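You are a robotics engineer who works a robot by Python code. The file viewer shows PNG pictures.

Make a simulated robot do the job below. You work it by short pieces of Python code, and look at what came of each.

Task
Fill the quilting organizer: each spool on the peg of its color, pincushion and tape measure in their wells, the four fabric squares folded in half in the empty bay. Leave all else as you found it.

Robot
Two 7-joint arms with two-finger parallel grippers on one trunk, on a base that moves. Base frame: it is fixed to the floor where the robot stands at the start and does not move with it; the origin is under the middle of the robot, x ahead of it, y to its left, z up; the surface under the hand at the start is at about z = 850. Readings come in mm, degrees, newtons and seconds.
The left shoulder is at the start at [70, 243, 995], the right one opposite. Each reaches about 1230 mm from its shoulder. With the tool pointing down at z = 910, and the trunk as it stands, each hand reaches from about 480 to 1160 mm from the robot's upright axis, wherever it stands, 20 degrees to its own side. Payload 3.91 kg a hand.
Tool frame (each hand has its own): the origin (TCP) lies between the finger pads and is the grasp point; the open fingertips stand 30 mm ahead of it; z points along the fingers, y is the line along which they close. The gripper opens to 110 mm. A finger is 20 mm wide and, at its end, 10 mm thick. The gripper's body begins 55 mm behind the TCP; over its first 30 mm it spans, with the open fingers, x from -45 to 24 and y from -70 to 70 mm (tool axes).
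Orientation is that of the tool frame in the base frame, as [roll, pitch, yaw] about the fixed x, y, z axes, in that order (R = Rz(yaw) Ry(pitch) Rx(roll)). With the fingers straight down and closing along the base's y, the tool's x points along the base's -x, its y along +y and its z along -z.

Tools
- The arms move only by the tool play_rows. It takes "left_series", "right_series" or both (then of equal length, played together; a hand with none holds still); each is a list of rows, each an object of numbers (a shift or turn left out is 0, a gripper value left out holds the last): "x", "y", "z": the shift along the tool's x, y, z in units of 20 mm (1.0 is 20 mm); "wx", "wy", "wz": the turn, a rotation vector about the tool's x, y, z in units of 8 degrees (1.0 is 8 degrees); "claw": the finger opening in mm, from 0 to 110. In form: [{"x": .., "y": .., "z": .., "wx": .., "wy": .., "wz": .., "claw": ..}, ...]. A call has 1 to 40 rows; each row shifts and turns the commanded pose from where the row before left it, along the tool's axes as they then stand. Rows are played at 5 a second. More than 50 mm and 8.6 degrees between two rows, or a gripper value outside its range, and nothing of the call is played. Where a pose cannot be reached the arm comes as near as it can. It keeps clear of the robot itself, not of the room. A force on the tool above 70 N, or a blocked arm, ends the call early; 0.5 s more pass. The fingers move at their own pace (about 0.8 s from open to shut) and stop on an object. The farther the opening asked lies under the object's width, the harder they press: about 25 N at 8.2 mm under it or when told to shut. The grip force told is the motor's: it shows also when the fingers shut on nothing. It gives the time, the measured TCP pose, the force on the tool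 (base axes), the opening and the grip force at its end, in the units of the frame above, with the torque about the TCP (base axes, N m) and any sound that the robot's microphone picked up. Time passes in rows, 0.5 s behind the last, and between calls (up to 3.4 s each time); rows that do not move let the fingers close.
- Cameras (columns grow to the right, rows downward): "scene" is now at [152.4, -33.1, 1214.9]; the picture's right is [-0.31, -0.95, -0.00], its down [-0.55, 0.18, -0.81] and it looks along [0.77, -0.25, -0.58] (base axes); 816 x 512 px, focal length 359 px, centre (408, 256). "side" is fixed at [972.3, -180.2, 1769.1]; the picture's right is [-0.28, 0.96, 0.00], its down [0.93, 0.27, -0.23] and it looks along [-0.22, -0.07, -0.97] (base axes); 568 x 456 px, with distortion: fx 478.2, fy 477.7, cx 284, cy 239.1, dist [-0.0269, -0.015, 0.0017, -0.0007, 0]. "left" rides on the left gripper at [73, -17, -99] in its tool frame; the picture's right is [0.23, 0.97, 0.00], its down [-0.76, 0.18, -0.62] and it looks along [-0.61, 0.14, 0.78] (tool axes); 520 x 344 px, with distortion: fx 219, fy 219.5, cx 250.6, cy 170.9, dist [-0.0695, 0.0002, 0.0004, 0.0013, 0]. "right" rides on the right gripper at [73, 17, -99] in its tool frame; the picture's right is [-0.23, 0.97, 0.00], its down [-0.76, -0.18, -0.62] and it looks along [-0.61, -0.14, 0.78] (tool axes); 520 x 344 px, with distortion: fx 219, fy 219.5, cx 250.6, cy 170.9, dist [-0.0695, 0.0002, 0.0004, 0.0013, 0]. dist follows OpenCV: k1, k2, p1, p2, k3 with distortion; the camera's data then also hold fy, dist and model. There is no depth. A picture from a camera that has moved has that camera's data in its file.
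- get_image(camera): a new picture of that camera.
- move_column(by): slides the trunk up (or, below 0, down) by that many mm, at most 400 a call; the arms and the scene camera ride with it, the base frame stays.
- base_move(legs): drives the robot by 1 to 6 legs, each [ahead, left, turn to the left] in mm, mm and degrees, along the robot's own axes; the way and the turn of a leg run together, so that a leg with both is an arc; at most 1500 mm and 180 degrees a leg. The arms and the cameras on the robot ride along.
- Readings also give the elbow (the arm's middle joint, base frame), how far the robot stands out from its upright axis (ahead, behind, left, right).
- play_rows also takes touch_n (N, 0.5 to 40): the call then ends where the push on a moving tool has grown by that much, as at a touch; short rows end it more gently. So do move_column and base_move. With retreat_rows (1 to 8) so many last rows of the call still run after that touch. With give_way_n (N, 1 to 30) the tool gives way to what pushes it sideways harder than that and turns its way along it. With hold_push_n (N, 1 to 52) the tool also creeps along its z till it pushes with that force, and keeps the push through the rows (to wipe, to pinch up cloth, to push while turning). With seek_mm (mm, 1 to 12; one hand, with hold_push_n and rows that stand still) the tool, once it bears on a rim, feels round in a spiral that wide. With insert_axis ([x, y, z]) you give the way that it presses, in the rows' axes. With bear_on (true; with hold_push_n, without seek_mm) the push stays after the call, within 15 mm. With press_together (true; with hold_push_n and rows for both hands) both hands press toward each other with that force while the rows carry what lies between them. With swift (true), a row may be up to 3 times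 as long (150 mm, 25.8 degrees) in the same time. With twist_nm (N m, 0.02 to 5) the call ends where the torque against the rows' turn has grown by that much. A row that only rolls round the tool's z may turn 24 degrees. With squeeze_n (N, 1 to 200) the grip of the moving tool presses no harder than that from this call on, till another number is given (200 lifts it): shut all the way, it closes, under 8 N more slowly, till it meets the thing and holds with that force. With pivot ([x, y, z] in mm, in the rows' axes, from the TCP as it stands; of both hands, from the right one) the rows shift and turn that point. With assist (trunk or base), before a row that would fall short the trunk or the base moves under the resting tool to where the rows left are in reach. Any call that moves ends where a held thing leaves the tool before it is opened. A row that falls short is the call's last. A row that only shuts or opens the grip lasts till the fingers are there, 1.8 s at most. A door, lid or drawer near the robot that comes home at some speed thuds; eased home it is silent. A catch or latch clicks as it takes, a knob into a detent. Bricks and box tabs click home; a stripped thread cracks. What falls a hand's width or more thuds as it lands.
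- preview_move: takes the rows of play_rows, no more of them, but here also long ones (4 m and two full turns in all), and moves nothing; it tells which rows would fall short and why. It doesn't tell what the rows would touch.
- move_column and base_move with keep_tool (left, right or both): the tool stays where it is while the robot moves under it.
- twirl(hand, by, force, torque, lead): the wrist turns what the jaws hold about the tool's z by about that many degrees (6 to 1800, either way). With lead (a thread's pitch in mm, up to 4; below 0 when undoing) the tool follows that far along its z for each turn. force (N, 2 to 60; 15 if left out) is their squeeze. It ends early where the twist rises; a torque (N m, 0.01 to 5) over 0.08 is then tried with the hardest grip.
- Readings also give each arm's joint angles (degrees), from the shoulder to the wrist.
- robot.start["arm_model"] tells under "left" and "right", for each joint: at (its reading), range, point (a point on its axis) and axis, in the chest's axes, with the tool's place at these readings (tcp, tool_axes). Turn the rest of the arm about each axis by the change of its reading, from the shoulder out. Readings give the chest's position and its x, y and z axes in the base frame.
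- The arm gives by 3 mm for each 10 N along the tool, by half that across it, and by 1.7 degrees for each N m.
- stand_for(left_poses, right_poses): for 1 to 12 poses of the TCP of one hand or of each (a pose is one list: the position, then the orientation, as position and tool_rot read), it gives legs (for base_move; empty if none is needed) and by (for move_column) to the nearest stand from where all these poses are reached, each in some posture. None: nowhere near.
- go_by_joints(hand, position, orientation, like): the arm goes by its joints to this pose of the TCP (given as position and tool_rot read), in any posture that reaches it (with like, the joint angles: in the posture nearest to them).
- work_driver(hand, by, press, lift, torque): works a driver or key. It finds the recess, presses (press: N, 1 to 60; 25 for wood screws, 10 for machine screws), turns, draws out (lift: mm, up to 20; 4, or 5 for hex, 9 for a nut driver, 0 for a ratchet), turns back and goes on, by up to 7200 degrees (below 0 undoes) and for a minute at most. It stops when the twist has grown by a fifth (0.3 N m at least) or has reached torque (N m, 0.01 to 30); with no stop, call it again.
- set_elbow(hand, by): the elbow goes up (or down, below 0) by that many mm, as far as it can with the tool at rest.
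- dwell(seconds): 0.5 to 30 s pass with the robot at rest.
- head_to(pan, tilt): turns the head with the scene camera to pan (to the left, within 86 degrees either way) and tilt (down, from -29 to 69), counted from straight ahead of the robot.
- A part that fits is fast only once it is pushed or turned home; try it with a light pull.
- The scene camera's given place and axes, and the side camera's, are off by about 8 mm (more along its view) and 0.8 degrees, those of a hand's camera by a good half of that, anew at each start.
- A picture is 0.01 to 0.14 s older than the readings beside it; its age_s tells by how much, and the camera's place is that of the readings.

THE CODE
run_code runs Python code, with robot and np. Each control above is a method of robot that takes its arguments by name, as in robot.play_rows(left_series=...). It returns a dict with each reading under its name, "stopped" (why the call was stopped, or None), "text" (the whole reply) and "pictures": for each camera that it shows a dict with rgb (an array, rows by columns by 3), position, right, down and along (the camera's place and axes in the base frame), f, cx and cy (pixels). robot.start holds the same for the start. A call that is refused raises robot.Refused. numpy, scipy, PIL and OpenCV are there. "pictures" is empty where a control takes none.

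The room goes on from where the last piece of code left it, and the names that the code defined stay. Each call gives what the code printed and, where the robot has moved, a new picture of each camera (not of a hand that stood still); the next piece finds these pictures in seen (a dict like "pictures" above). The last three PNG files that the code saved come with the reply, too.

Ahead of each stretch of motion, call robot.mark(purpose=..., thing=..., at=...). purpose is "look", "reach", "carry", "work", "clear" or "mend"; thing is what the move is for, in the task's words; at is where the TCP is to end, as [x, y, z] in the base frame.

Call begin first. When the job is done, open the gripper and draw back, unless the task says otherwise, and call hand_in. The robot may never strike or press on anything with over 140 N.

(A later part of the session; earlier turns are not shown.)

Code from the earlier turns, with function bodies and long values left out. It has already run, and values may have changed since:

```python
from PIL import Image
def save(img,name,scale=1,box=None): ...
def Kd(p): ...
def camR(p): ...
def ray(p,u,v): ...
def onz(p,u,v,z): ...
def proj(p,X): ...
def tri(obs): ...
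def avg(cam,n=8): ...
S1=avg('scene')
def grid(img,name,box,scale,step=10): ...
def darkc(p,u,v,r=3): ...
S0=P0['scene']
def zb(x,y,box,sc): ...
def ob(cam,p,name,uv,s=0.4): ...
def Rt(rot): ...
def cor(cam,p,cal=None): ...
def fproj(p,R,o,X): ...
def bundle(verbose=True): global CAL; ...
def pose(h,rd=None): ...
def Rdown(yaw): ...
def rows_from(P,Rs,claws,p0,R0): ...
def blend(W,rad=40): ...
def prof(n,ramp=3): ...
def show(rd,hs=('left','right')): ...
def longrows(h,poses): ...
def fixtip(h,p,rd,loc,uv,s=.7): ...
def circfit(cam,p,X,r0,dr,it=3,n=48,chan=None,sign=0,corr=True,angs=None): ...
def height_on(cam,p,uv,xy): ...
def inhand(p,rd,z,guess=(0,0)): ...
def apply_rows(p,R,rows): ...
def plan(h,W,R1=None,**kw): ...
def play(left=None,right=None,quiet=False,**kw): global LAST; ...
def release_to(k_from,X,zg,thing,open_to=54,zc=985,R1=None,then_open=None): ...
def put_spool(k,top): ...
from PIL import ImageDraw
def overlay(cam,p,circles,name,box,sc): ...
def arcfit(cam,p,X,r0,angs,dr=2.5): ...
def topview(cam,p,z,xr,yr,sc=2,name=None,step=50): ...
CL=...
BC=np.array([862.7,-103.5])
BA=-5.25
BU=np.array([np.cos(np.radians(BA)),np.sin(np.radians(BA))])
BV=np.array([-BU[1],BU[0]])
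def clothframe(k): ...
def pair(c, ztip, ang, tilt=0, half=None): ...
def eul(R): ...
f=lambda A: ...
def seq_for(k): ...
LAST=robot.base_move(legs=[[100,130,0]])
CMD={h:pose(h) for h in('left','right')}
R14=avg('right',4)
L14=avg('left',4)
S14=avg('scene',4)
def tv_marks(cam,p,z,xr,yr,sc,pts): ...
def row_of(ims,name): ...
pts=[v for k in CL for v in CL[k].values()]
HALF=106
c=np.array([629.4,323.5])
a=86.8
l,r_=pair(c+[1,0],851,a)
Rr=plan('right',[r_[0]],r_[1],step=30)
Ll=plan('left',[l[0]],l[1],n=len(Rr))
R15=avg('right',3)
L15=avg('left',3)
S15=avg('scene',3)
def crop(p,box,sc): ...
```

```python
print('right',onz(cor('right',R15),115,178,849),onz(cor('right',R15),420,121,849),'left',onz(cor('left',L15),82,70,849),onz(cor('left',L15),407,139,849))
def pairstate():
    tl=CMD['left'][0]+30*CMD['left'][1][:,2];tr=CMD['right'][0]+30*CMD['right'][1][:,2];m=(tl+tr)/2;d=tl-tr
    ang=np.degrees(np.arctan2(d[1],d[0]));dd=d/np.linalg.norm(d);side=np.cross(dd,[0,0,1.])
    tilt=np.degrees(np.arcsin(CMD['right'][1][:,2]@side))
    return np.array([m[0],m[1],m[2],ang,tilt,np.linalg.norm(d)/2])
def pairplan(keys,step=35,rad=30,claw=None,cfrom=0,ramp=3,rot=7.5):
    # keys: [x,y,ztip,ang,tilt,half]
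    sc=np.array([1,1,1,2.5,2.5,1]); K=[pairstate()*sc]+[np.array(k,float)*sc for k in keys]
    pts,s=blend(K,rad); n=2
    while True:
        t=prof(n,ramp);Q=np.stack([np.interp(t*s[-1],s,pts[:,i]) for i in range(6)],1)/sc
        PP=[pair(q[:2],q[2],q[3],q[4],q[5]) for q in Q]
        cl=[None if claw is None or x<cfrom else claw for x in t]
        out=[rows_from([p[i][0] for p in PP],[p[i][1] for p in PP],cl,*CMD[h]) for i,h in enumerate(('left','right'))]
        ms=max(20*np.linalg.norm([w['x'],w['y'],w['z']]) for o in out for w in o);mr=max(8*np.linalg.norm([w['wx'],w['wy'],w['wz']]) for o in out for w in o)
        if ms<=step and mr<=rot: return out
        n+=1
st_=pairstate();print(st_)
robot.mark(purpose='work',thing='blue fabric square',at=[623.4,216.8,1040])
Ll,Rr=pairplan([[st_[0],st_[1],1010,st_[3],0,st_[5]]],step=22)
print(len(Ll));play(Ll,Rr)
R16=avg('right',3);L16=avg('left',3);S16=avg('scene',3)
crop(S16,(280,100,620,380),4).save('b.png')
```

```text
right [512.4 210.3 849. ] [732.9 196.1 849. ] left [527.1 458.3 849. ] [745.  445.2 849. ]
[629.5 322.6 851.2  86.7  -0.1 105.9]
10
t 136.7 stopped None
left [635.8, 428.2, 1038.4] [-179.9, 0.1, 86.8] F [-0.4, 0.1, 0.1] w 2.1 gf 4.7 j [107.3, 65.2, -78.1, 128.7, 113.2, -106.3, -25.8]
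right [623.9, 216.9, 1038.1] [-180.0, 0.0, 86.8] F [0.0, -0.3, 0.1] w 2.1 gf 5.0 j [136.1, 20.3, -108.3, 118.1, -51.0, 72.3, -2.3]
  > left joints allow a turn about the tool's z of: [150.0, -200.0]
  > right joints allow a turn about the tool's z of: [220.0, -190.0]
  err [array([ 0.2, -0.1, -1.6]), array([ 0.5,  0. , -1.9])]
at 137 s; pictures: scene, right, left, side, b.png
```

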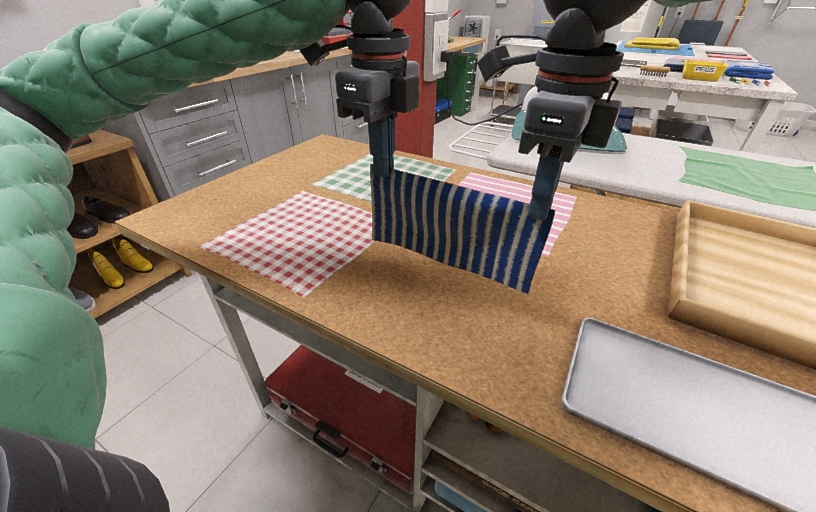

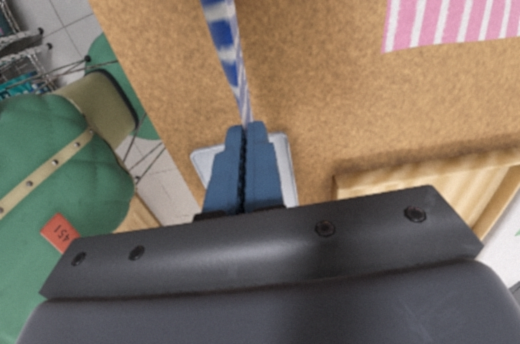

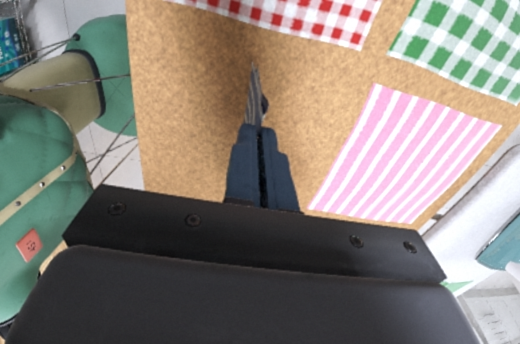

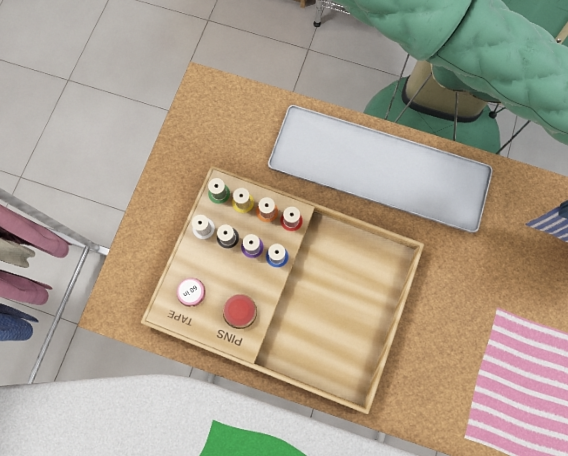

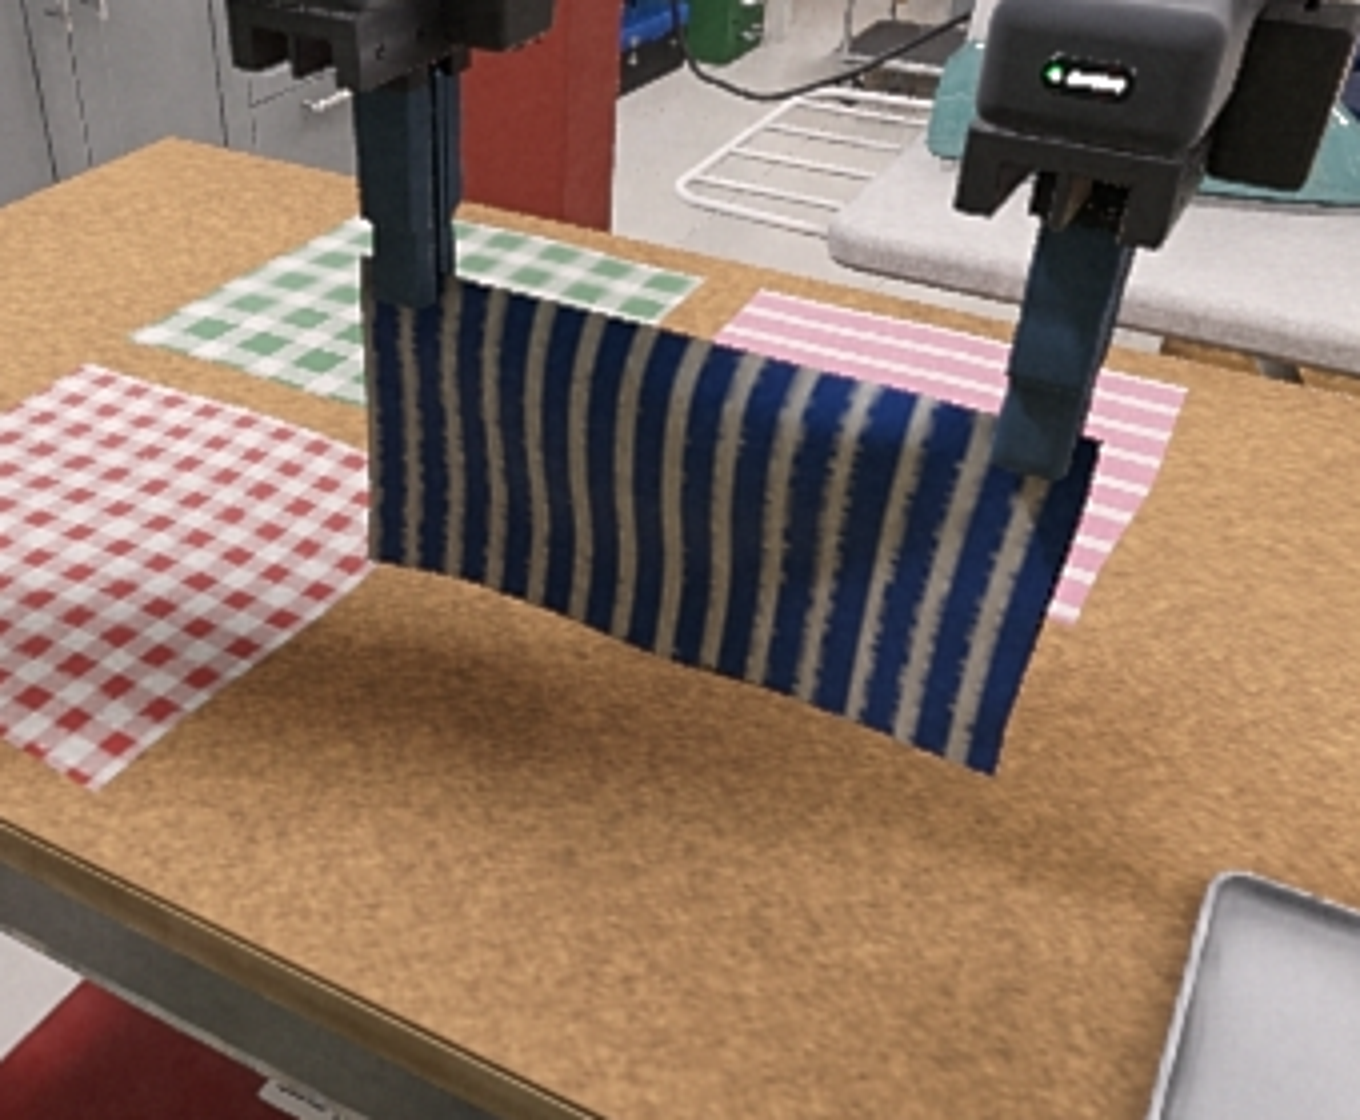

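```python
print('floor',height_on('scene',S1,zb(1048,220,(460,150),4),[1008.5,-222.5]),height_on('scene',S0,zb(815,152,(170,130),4),[1008.5,-222.5]),height_on('scene',S0,zb(474,173,(170,130),4),[1028,-13]))
T=pairstate();q=cor('scene',S16)
for uv in((370,560),(670,657),(995,774)):
    d=ray(q,*zb(*uv,(280,100),4));o=q['position'];n=np.array([np.sin(np.radians(T[3])),-np.cos(np.radians(T[3])),0]);X=o+d*((T[:3]-o)@n)/(d@n);print('hang',X,1008.3-X[2])
def bay(v,z,tilt=0,half=None,u=0):
    p=BC+v*BV+u*BU;return [p[0],p[1],z,BA,tilt,half or T[5]]
e=bay(-80,1018)
mid=[(T[0]+e[0])/2+20,(T[1]+e[1])/2,1022,(T[3]+BA)/2-8,0,T[5]]
Ll,Rr=pairplan([mid,e,bay(-80,990)],step=36,rad=[200,22],ramp=4)
pv=robot.preview_move(left_series=Ll,right_series=Rr);print(len(Ll),pv['text'])
robot.mark(purpose='carry',thing='blue fabric square',at=list(pair(e[:2],990,BA)[1][0]))
assert 'every row' in pv['text']
play(Ll,Rr)
```

```text
floor [1008.6 -222.1  858.1] [1009.  -220.2  858.4] [1028.   -12.   863.6]
hang [637.1 454.  886.9] 121.43981429573023
hang [629.4 320.9 891.5] 116.75800519813924
hang [622.5 202.8 890.9] 117.44843074821915
25 every row is in reach
t 143.3 stopped None
left [961.9, -190.5, 1018.8] [179.9, 0.0, -5.0] F [-0.6, 0.0, -0.1] w 2.1 gf 4.4 j [103.7, -12.7, -84.7, 45.9, 97.8, -100.2, -125.1]
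right [750.9, -172.9, 1018.4] [179.9, -0.2, -5.1] F [0.2, -0.4, 0.2] w 2.1 gf 5.4 j [139.4, 55.4, -124.9, 116.3, -64.2, 86.2, 56.8]
  > left joints allow a turn about the tool's z of: [40.0, -300.0]
  > right joints allow a turn about the tool's z of: [120.0, -230.0]
  err [array([ 1.1,  2.4, -1.2]), array([ 1. ,  0.6, -1.6])]
at 143 s; pictures: scene, right, left, side
```

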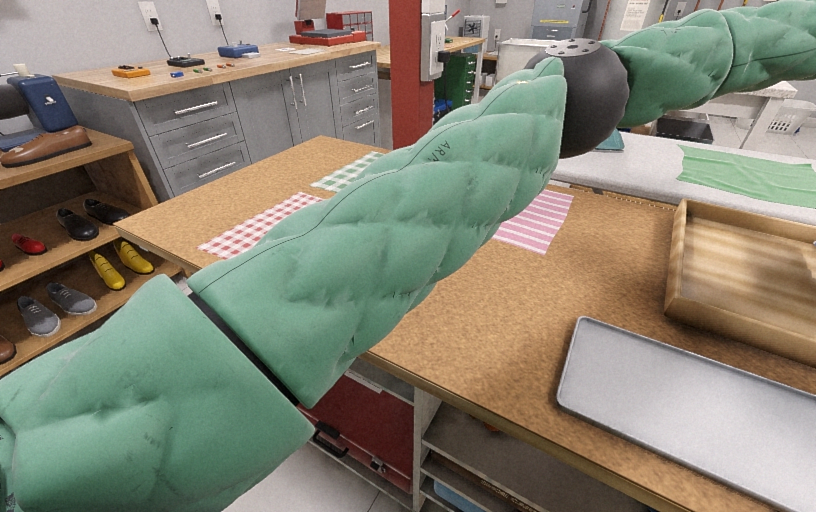

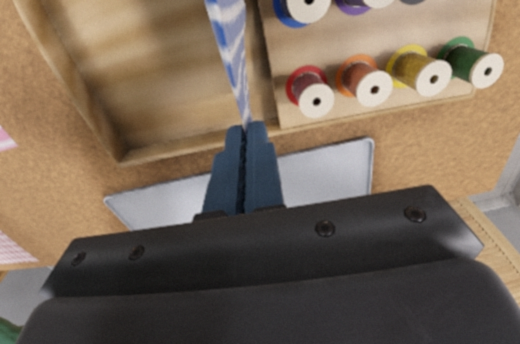

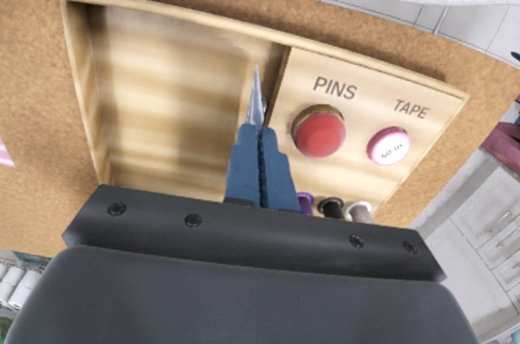

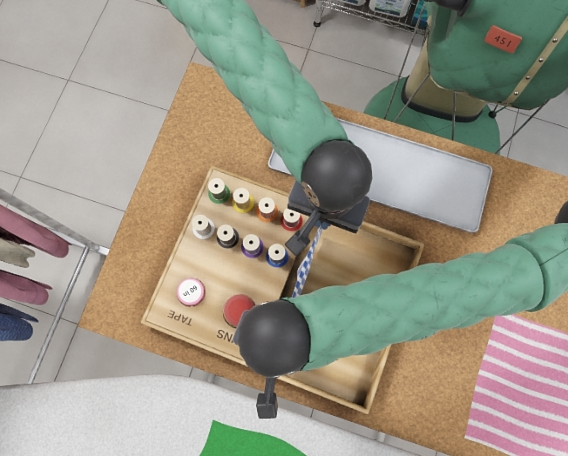

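```python
robot.mark(purpose='look',thing='empty bay',at=list(CMD['right'][0]))
robot.head_to(pan=-4,tilt=33)
def layplan(fl,v0=-80,v1=50):
    return pairplan([bay(v0+3,fl+121),bay(v0+38,fl+101,8),bay(v1,fl+14,40)],step=14,rad=[6,15],ramp=2,rot=4)
Ll,Rr=layplan(858)
pv=robot.preview_move(left_series=Ll,right_series=Rr);print(len(Ll),pv['text'])
assert 'every row' in pv['text']
robot.mark(purpose='carry',thing='blue fabric square',at=list(pair(bay(50,0)[:2],872,BA,40)[1][0]))
play(Ll,Rr)
S17=avg('scene',3);crop(S17,(400,100,720,340),4).save('b.png')
```

```text
16 every row is in reach
t 149.3 stopped None
left [974.9, -43.1, 893.6] [140.1, -0.3, -5.2] F [0.7, -1.8, -0.5] w 2.1 gf 5.1 j [82.6, 14.9, -72.1, 77.2, 101.8, -70.7, -126.9]
right [764.5, -23.6, 893.9] [139.9, -0.1, -5.0] F [0.1, -0.2, 0.5] w 2.1 gf 5.1 j [127.9, 23.9, -129.4, 113.7, -73.2, 98.3, 77.6]
  > left joints allow a turn about the tool's z of: [40.0, -320.0]
  > right joints allow a turn about the tool's z of: [100.0, -250.0]
  err [array([ 0.4,  1.1, -1.4]), array([ 0.9,  1.2, -1.1])]
at 149 s; pictures: scene, right, left, side, b.png
```

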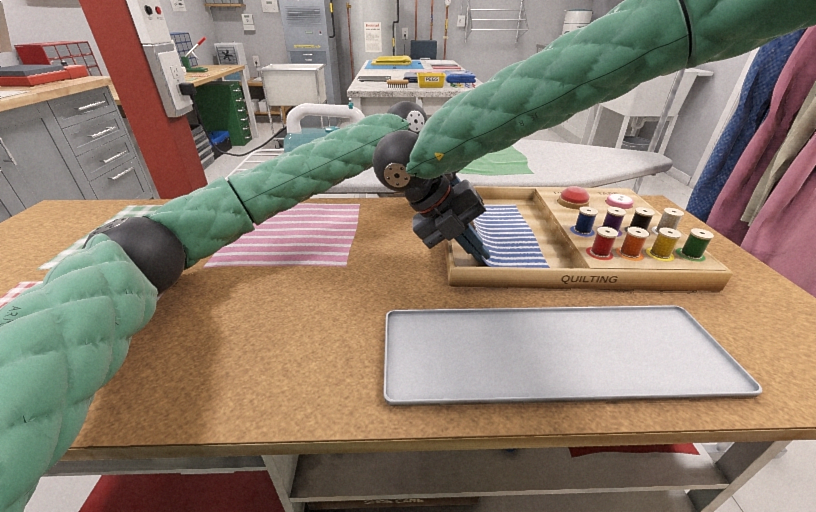

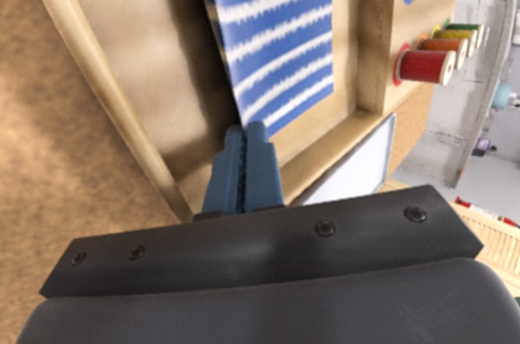

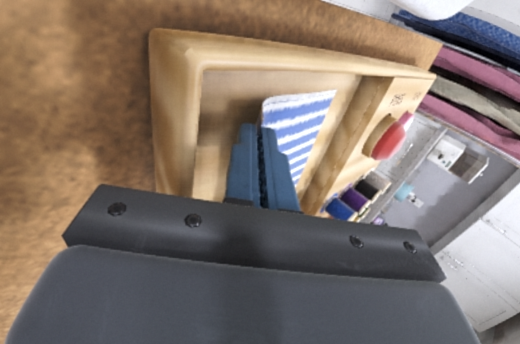

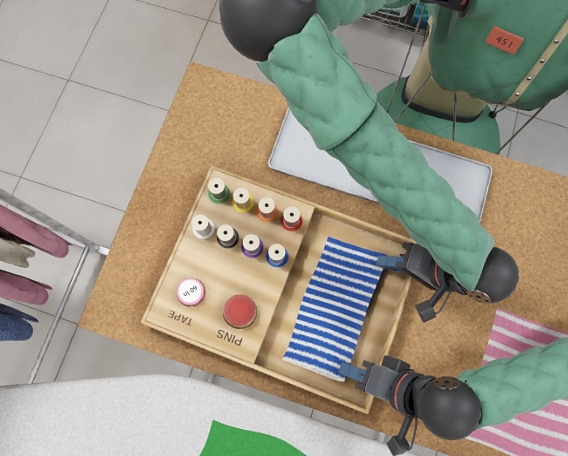

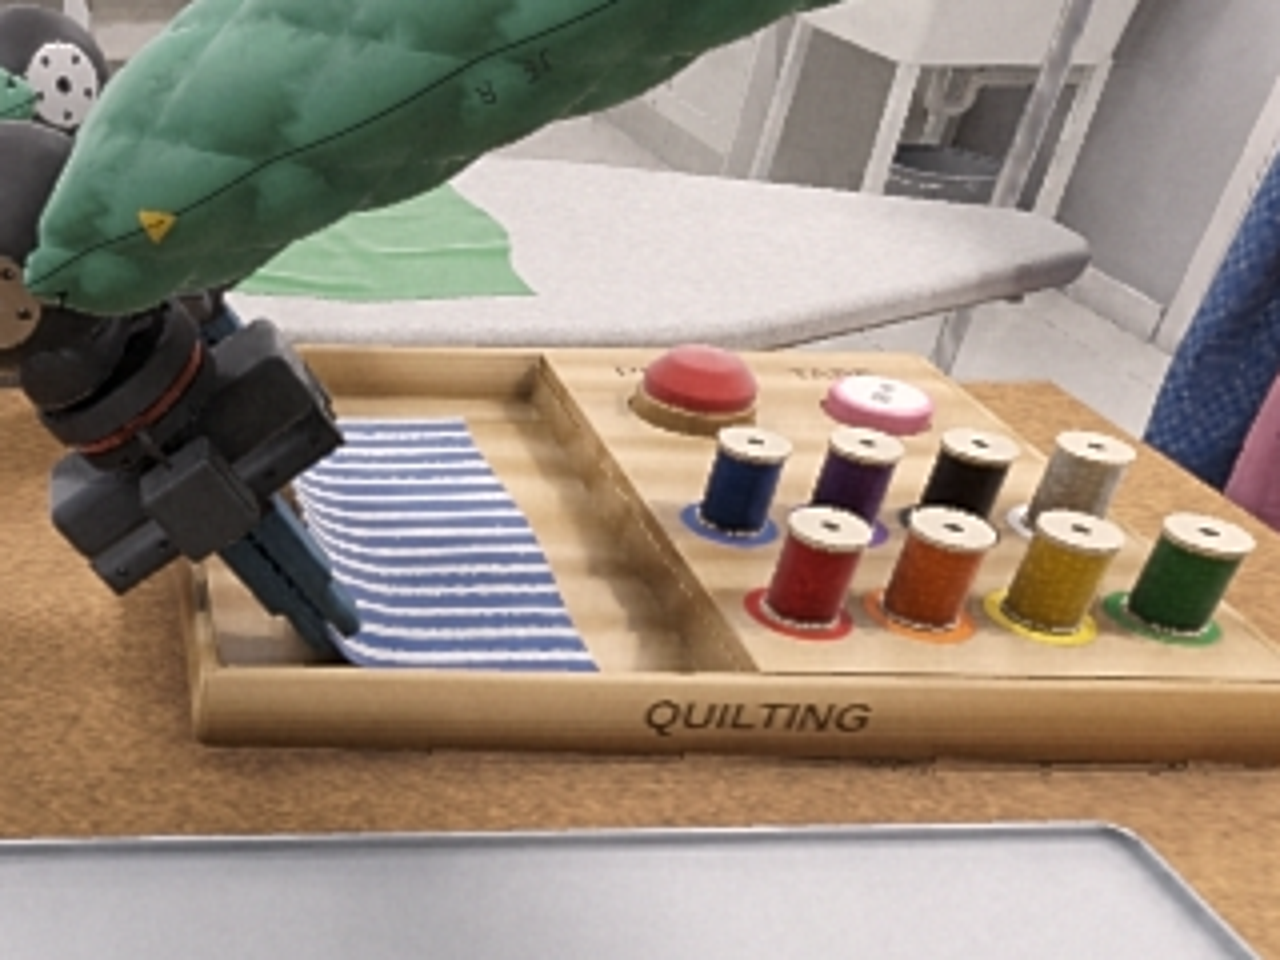

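```python
robot.mark(purpose='clear',thing='blue fabric square',at=list(pair(bay(100,0)[:2],930,BA,40)[1][0]))
play([dict(claw=14)],[dict(claw=14)],quiet=True);show(LAST)
Ll,Rr=pairplan([bay(66,882,40),bay(100,930,40)],step=18,rad=8,ramp=2)
play(Ll,Rr)
D=avg('side',4);topview('side',D,861,(680,1060),(-240,60),2.8,'a.png')
S17=avg('scene',3);crop(S17,(400,140,680,320),4.5).save('b.png')
```

```text
t 150.1 stopped None
left [975.1, -43.3, 893.4] [140.1, -0.2, -5.3] F [0.5, -2.0, 1.5] w 13.8 gf 0.0 j [82.6, 14.9, -72.1, 77.1, 101.9, -70.7, -127.0]
right [764.6, -24.3, 893.3] [139.9, -0.1, -5.1] F [0.0, -0.2, 0.3] w 14.1 gf 0.1 j [127.9, 23.9, -129.4, 113.7, -73.2, 98.3, 77.5]
  > left joints allow a turn about the tool's z of: [40.0, -320.0]
  > right joints allow a turn about the tool's z of: [100.0, -250.0]
t 152.5 stopped None
left [979.1, 5.9, 951.4] [140.1, -0.2, -5.2] F [0.7, -1.9, -0.5] w 14.1 gf 0.1 j [85.5, 18.4, -70.0, 78.4, 105.0, -74.5, -127.3]
right [768.7, 25.3, 951.5] [139.9, -0.1, -5.1] F [0.1, -0.3, 0.5] w 14.1 gf 0.0 j [130.3, 20.1, -125.6, 109.7, -67.8, 101.8, 76.3]
  > left joints allow a turn about the tool's z of: [40.0, -320.0]
  > right joints allow a turn about the tool's z of: [100.0, -250.0]
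  err [array([ 0. ,  0.3, -1.6]), array([ 0.5,  0.3, -1.5])]
at 153 s; pictures: scene, right, left, side, a.png, b.png
```

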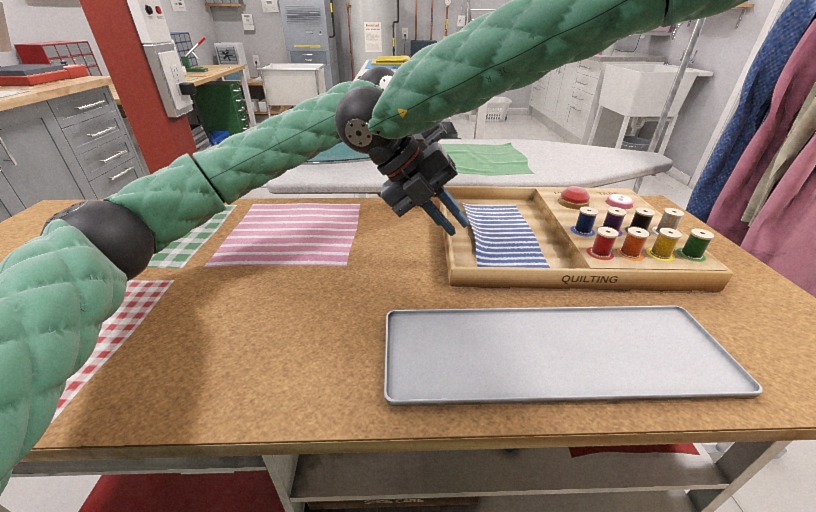

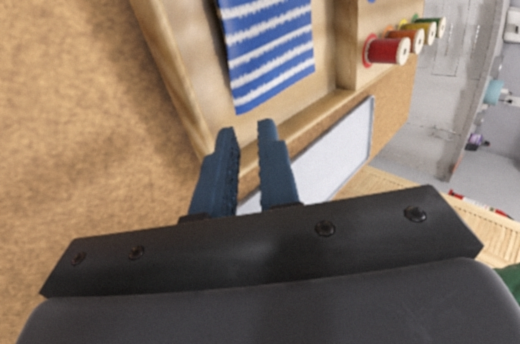

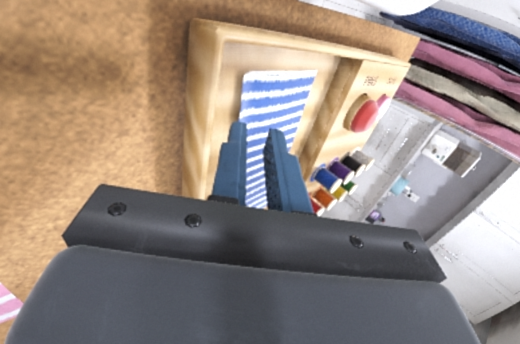

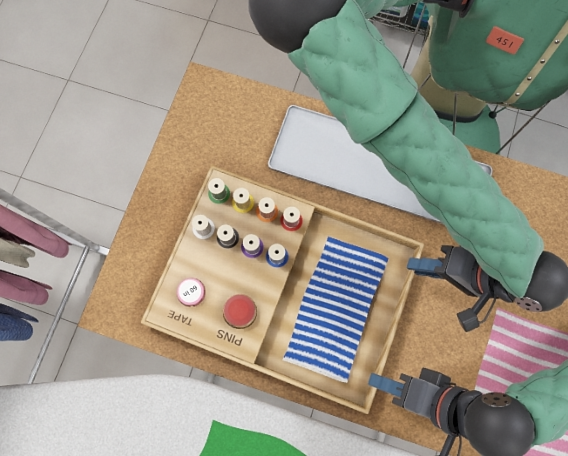

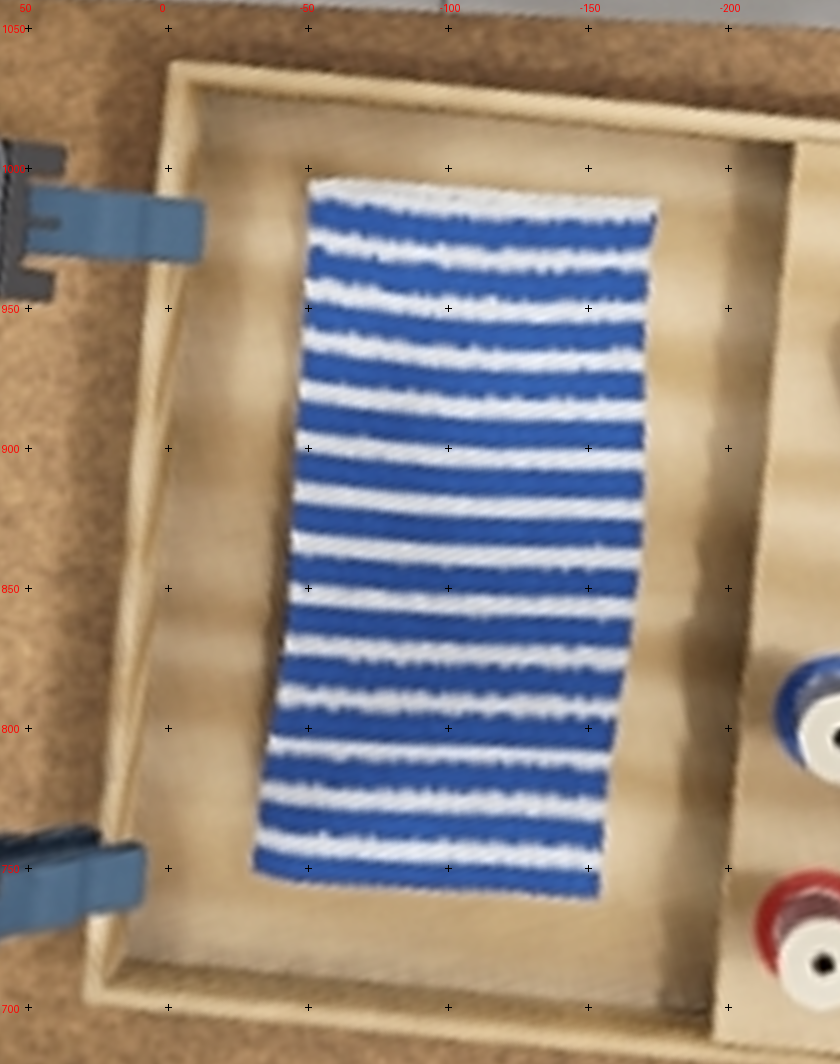

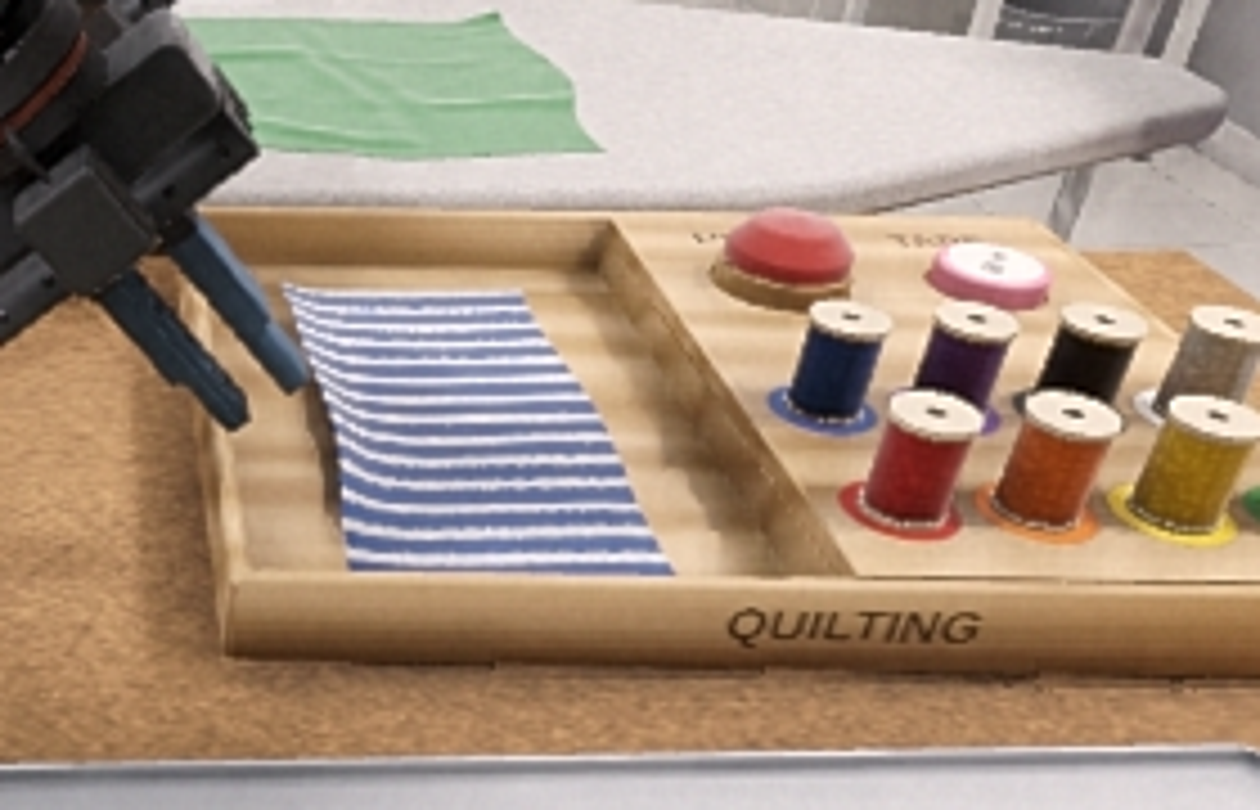

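```python
Rh=avg('right',4);Lh=avg('left',4)
row_of([crop(Rh,(190,0,350,140),4.5),crop(Lh,(210,40,370,180),4.5)],'a.png')
cs=cor('side',D)
def sidepix(x,y,z=861): return proj(cs,[x,y,z])
print(tri([(cs,*sidepix(996,-50)),(cor('scene',S17),*zb(284,285,(400,140),4.5)),(cor('left',Lh),244,71)]))
print(tri([(cs,*sidepix(988.5,-175)),(cor('scene',S17),*zb(521,290,(400,140),4.5)),(cor('left',Lh),317,69)]))
print(tri([(cs,*sidepix(749,-30)),(cor('right',Rh),236,114)]))
print(tri([(cs,*sidepix(739,-154)),(cor('right',Rh),314,70)]))
print(tri([(cs,*sidepix(830,-42)),(cor('scene',S17),*zb(330,425,(400,140),4.5))]))
```

```text
(array([996.4, -52.6, 860.5]), array([2.7, 1.9, 1.7]))
(array([ 988.7, -175.3,  856.4]), array([0.3, 0.2, 0.3]))
(array([748.5, -29.7, 858.9]), array([0., 0.]))
(array([ 738.1, -153.9,  857. ]), array([0.1, 0.1]))
(array([832.7, -41.6, 873. ]), array([2.3, 2.3]))
at 153 s; pictures: a.png
```

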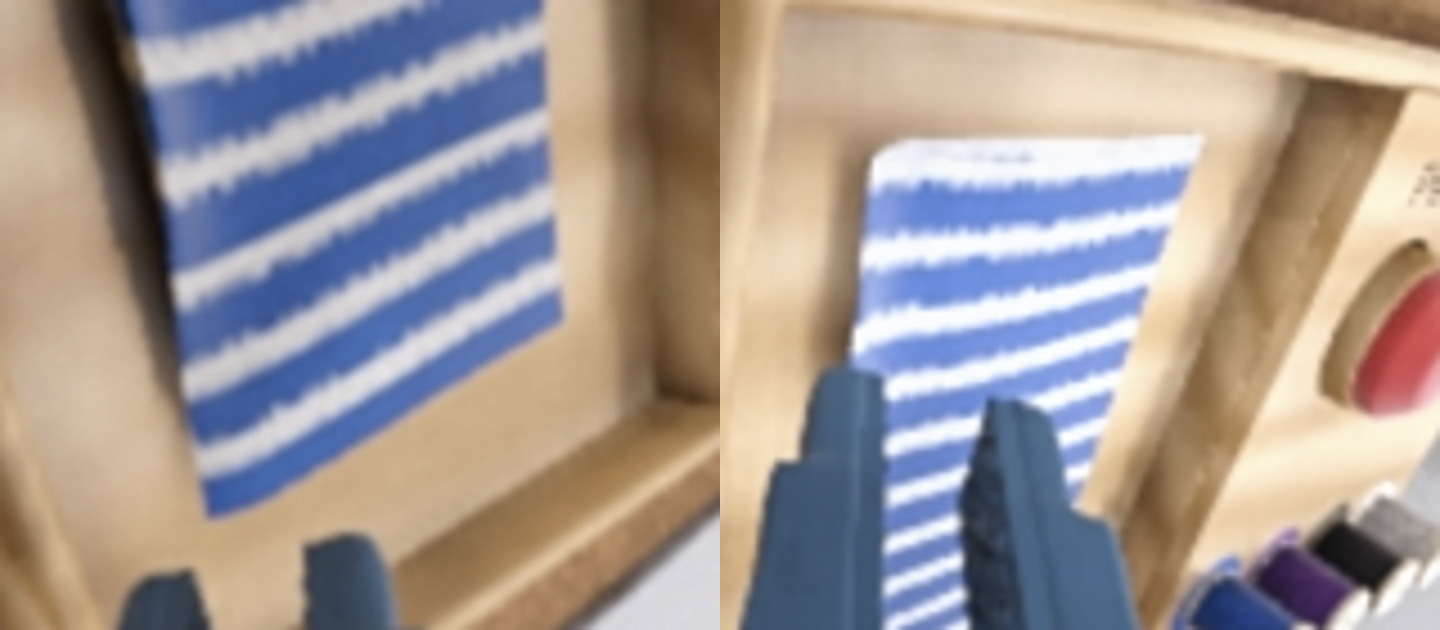

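```python
def reach_cloth(k,c,a):
    s0=pairstate(); cc=np.array(c)+[.5,0]
    robot.mark(purpose='reach',thing=k+' fabric square',at=list(pair(cc,851.5,a)[1][0]))
    mid=[s0[0]+.3*(cc[0]-s0[0]),s0[1]+.3*(cc[1]-s0[1]),955,s0[3]+.35*(a-s0[3]),20,HALF]
    Ll,Rr=pairplan([mid,[*cc,925,a,0,HALF],[*cc,853,a,0,HALF]],step=38,rad=[80,45],claw=40,cfrom=.1,ramp=4)
    pv=robot.preview_move(left_series=Ll,right_series=Rr);print(len(Ll),pv['text']);assert 'every row' in pv['text']
    play(Ll,Rr)
def check_pts(k):
    Rh=avg('right',3);Lh=avg('left',3);c,a=clothframe(k);pts=list(CL[k].values())
    x0,x1=int(c[0]-160),int(c[0]+160)
    row_of([tv_marks('left',Lh,849,(x0,x1),(int(c[1]+70),int(c[1]+170)),3,pts+[LAST['left_position'][:2]]),tv_marks('right',Rh,849,(x0,x1),(int(c[1]-170),int(c[1]-70)),3,pts+[LAST['right_position'][:2]])],'a.png')
reach_cloth('pink',[913.7,312.5],87.07)
check_pts('pink')
```

```text
21 every row is in reach
t 157.8 stopped None
left [920.5, 419.3, 882.0] [179.9, 0.2, 87.3] F [-0.1, 0.1, 0.2] w 40.0 gf 0.1 j [94.6, 49.2, -87.1, 96.9, 93.3, -95.5, -44.9]
right [909.7, 207.3, 881.3] [-180.0, 0.2, 86.9] F [-0.1, 1.0, 2.1] w 40.0 gf 0.1 j [108.2, 17.4, -105.9, 88.3, -72.7, 80.5, -19.6]
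  > left joints allow a turn about the tool's z of: [120.0, -220.0]
  > right joints allow a turn about the tool's z of: [210.0, -150.0]
  err [array([ 0.9,  0.9, -1. ]), array([ 0.9,  0.7, -1.7])]
at 158 s; pictures: scene, right, left, side, a.png
```

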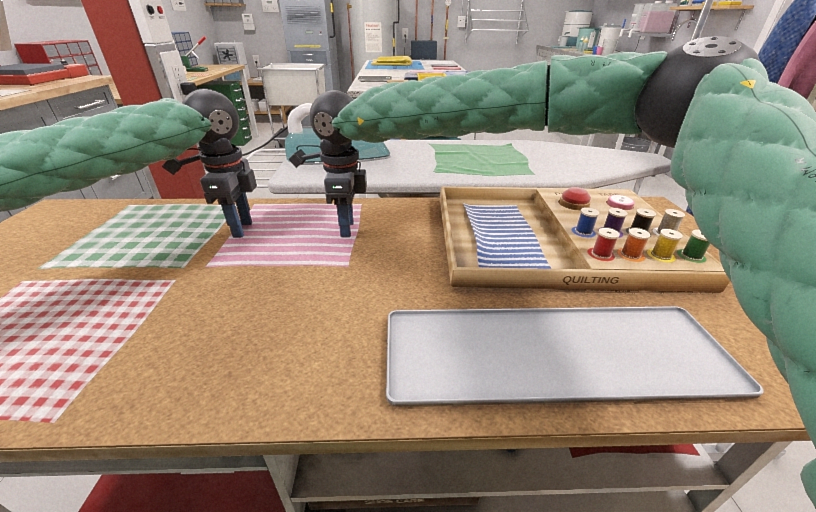

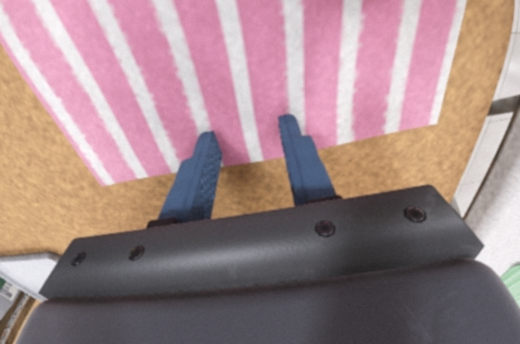

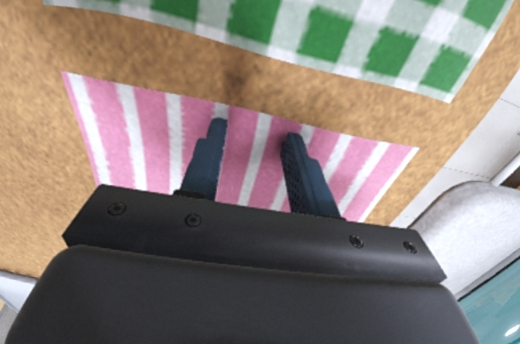

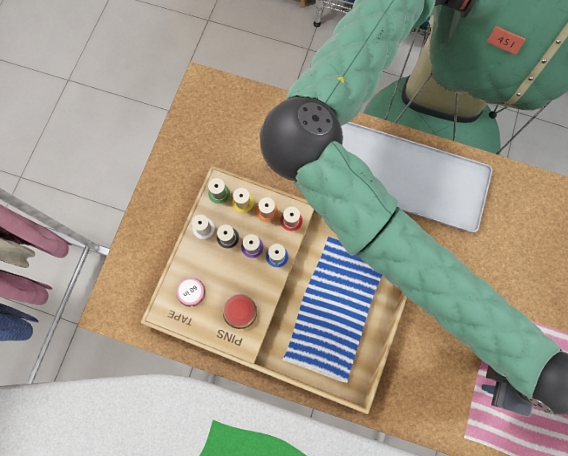

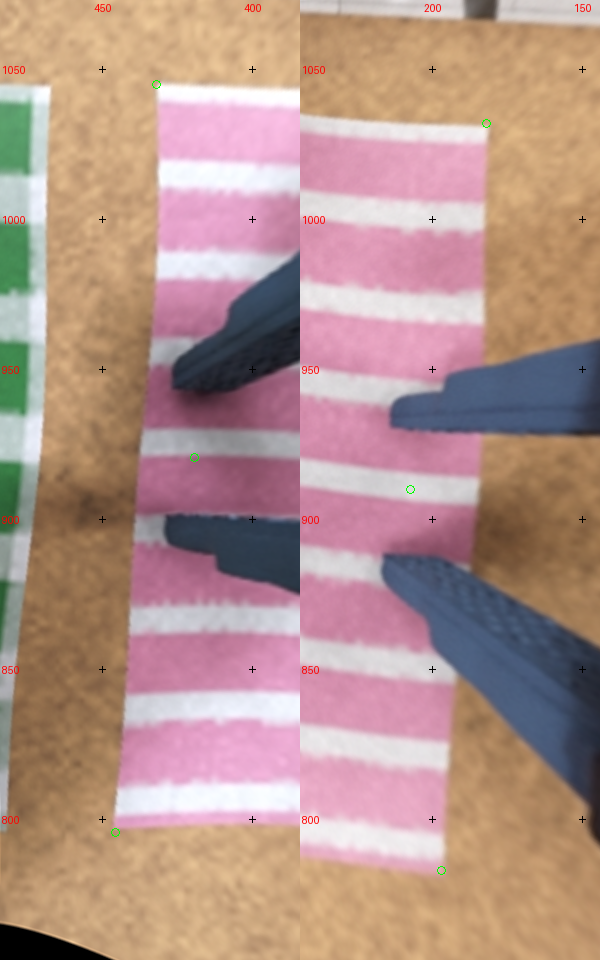

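```python
def pinch_lift(k):
    robot.mark(purpose='work',thing=k+' fabric square',at=list(CMD['right'][0]))
    play([{}]*3+[dict(claw=0),{}],[{}]*3+[dict(claw=0),{}],hold_push_n=6,squeeze_n=200)
    assert max(LAST['left_width'],LAST['right_width'])<5
    S=avg('scene',2);s0=pairstate()
    robot.mark(purpose='work',thing=k+' fabric square',at=list(CMD['right'][0]+[0,0,150]))
    Ll,Rr=pairplan([[s0[0],s0[1],1005,s0[3],0,s0[5]]],step=24)
    play(Ll,Rr)
    return S
Sp=pinch_lift('pink');S=avg('scene',3)
row_of([crop(Sp,(170,100,400,290),3.2),crop(S,(170,100,400,290),3.2)],'b.png')
```

```text
t 163.8 stopped None
left [920.5, 418.8, 881.3] [179.9, -0.1, 87.2] F [0.2, 0.0, 4.0] w 1.8 gf 24.8 j [94.4, 49.0, -87.0, 96.8, 93.0, -95.7, -45.0]
right [909.3, 207.2, 881.2] [-180.0, 0.0, 87.2] F [-0.3, 0.2, 6.9] w 2.2 gf 3.1 j [108.0, 17.4, -105.7, 88.3, -72.8, 80.5, -20.0]
  > left joints allow a turn about the tool's z of: [120.0, -220.0]
  > right joints allow a turn about the tool's z of: [210.0, -150.0]
  err [array([0., 0., 0.]), array([0., 0., 0.])]
t 166.3 stopped None
left [921.1, 419.2, 1032.9] [180.0, 0.0, 86.7] F [-0.2, -0.5, 0.0] w 1.8 gf 25.0 j [102.6, 46.4, -82.4, 91.8, 99.0, -106.1, -46.2]
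right [909.7, 207.2, 1032.7] [-179.9, 0.1, 86.7] F [0.1, 0.2, 0.4] w 2.1 gf 3.7 j [115.4, 16.8, -100.6, 83.3, -66.1, 89.9, -22.4]
  > left joints allow a turn about the tool's z of: [120.0, -220.0]
  > right joints allow a turn about the tool's z of: [220.0, -150.0]
  err [array([ 0.5,  0.4, -2.1]), array([ 0.4,  0. , -2.3])]
at 167 s; pictures: scene, right, left, side, b.png
```

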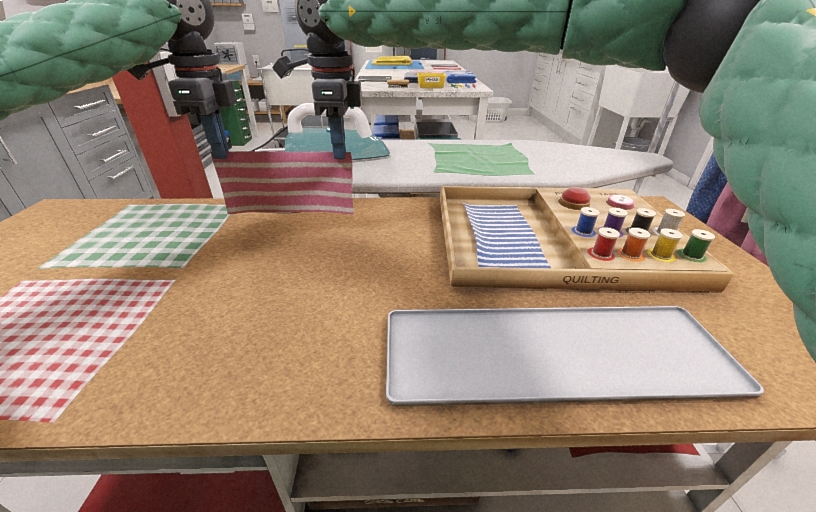

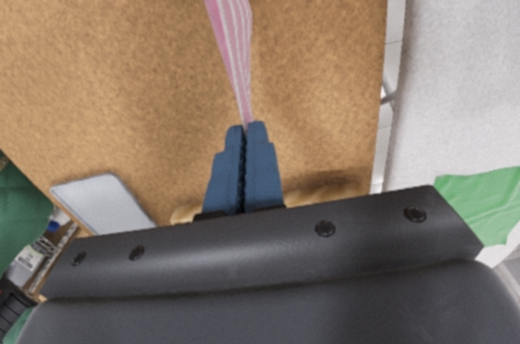

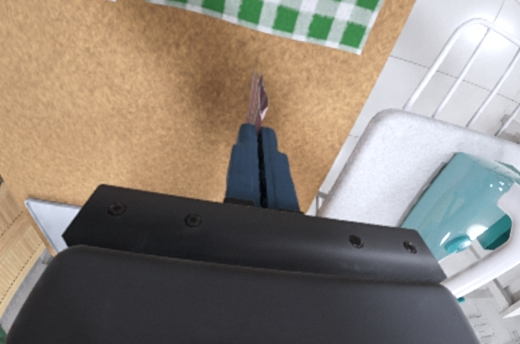

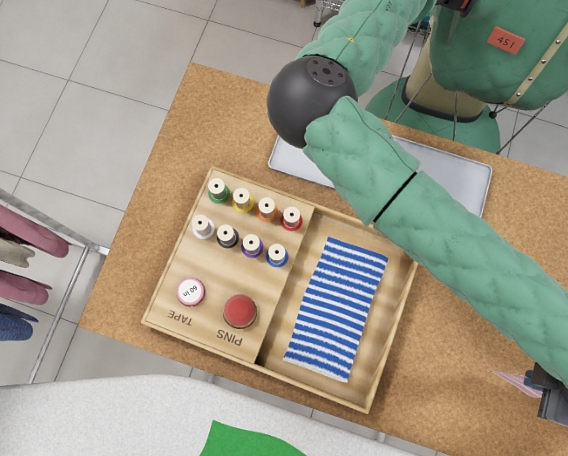

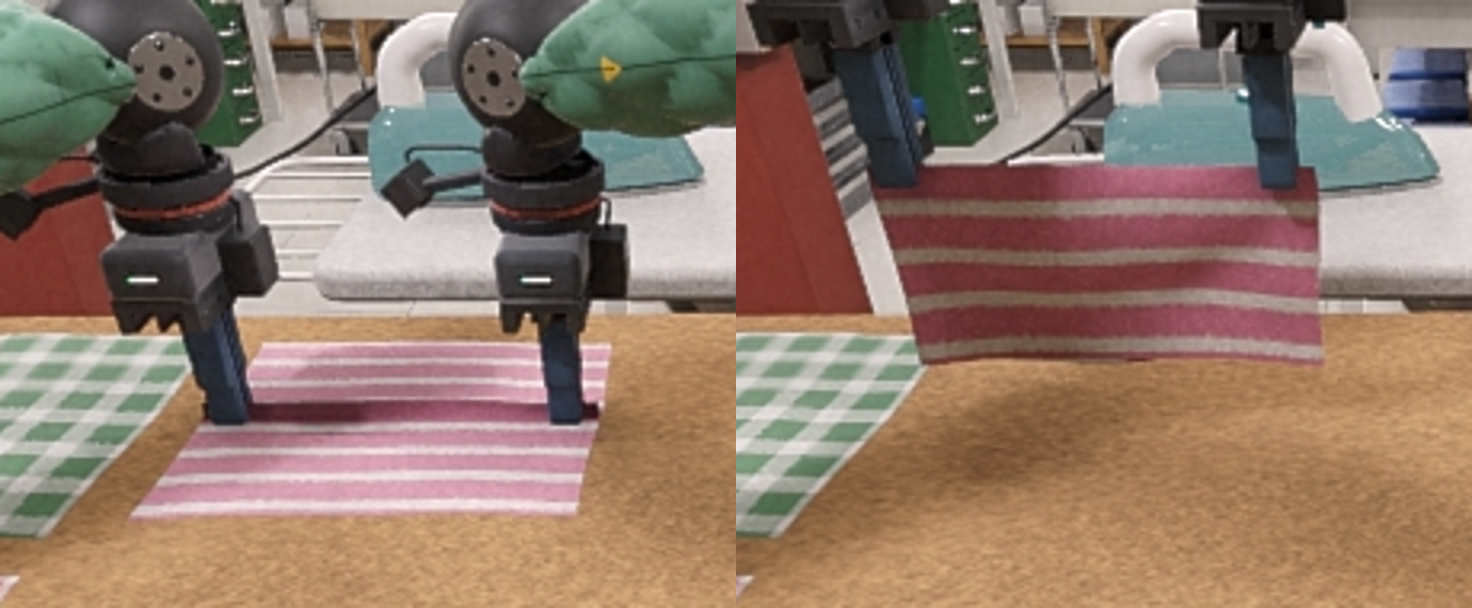

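```python
def carry_lay(k,fl,v0,v1):
    global T
    T=pairstate();e=bay(v0,1020)
    mid=[(T[0]+e[0])/2,(T[1]+e[1])/2,1024,(T[3]+BA)/2-8,0,T[5]]
    Ll,Rr=pairplan([mid,e,bay(v0,fl+132)],step=36,rad=[200,22],ramp=4)
    pv=robot.preview_move(left_series=Ll,right_series=Rr);print(len(Ll),pv['text']);assert 'every row' in pv['text']
    robot.mark(purpose='carry',thing=k+' fabric square',at=list(pair(bay(v1,0)[:2],fl+14,BA,40)[1][0]))
    play(Ll,Rr);assert not LAST['stopped'] and min(LAST['left_width'],LAST['right_width'])>1
    Ll,Rr=layplan(fl,v0,v1)
    pv=robot.preview_move(left_series=Ll,right_series=Rr);assert 'every row' in pv['text'],pv['text']
    play(Ll,Rr)
def bayview():
    D=avg('side',4);S=avg('scene',4)
    row_of([topview('side',D,862,(680,1060),(-240,60),2.2),crop(S,(420,170,600,300),5)],'a.png');return D,S
carry_lay('pink',860,-77,52);_=bayview()
```

```text
23 every row is in reach
t 172.5 stopped None
left [960.0, -189.2, 1021.1] [179.8, 0.0, -5.5] F [-0.6, -0.2, 0.4] w 1.9 gf 25.2 j [103.8, -12.3, -84.6, 46.6, 98.0, -100.2, -125.3]
right [749.1, -170.1, 1020.0] [-179.9, -0.3, -5.1] F [0.6, -0.4, 0.6] w 2.1 gf 3.7 j [133.5, 57.3, -117.1, 116.5, -66.2, 89.7, 58.9]
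  > left joints allow a turn about the tool's z of: [40.0, -300.0]
  > right joints allow a turn about the tool's z of: [120.0, -230.0]
  err [array([-1.2,  0.7, -0.9]), array([-1. ,  0.4, -2. ])]
t 176.5 stopped None
left [973.1, -41.7, 895.6] [139.8, 0.1, -5.3] F [1.0, -1.9, -0.4] w 1.9 gf 25.4 j [82.5, 15.1, -71.9, 77.5, 102.1, -70.9, -126.8]
right [763.2, -22.4, 895.2] [140.0, -0.1, -5.3] F [0.3, -0.1, 0.2] w 2.1 gf 3.2 j [126.0, 25.2, -126.8, 113.8, -74.2, 100.7, 78.6]
  > left joints allow a turn about the tool's z of: [40.0, -320.0]
  > right joints allow a turn about the tool's z of: [100.0, -250.0]
  err [array([-1.7,  0.5, -1.4]), array([-0.5,  0.4, -1.8])]
at 176 s; pictures: scene, right, left, side, a.png
```

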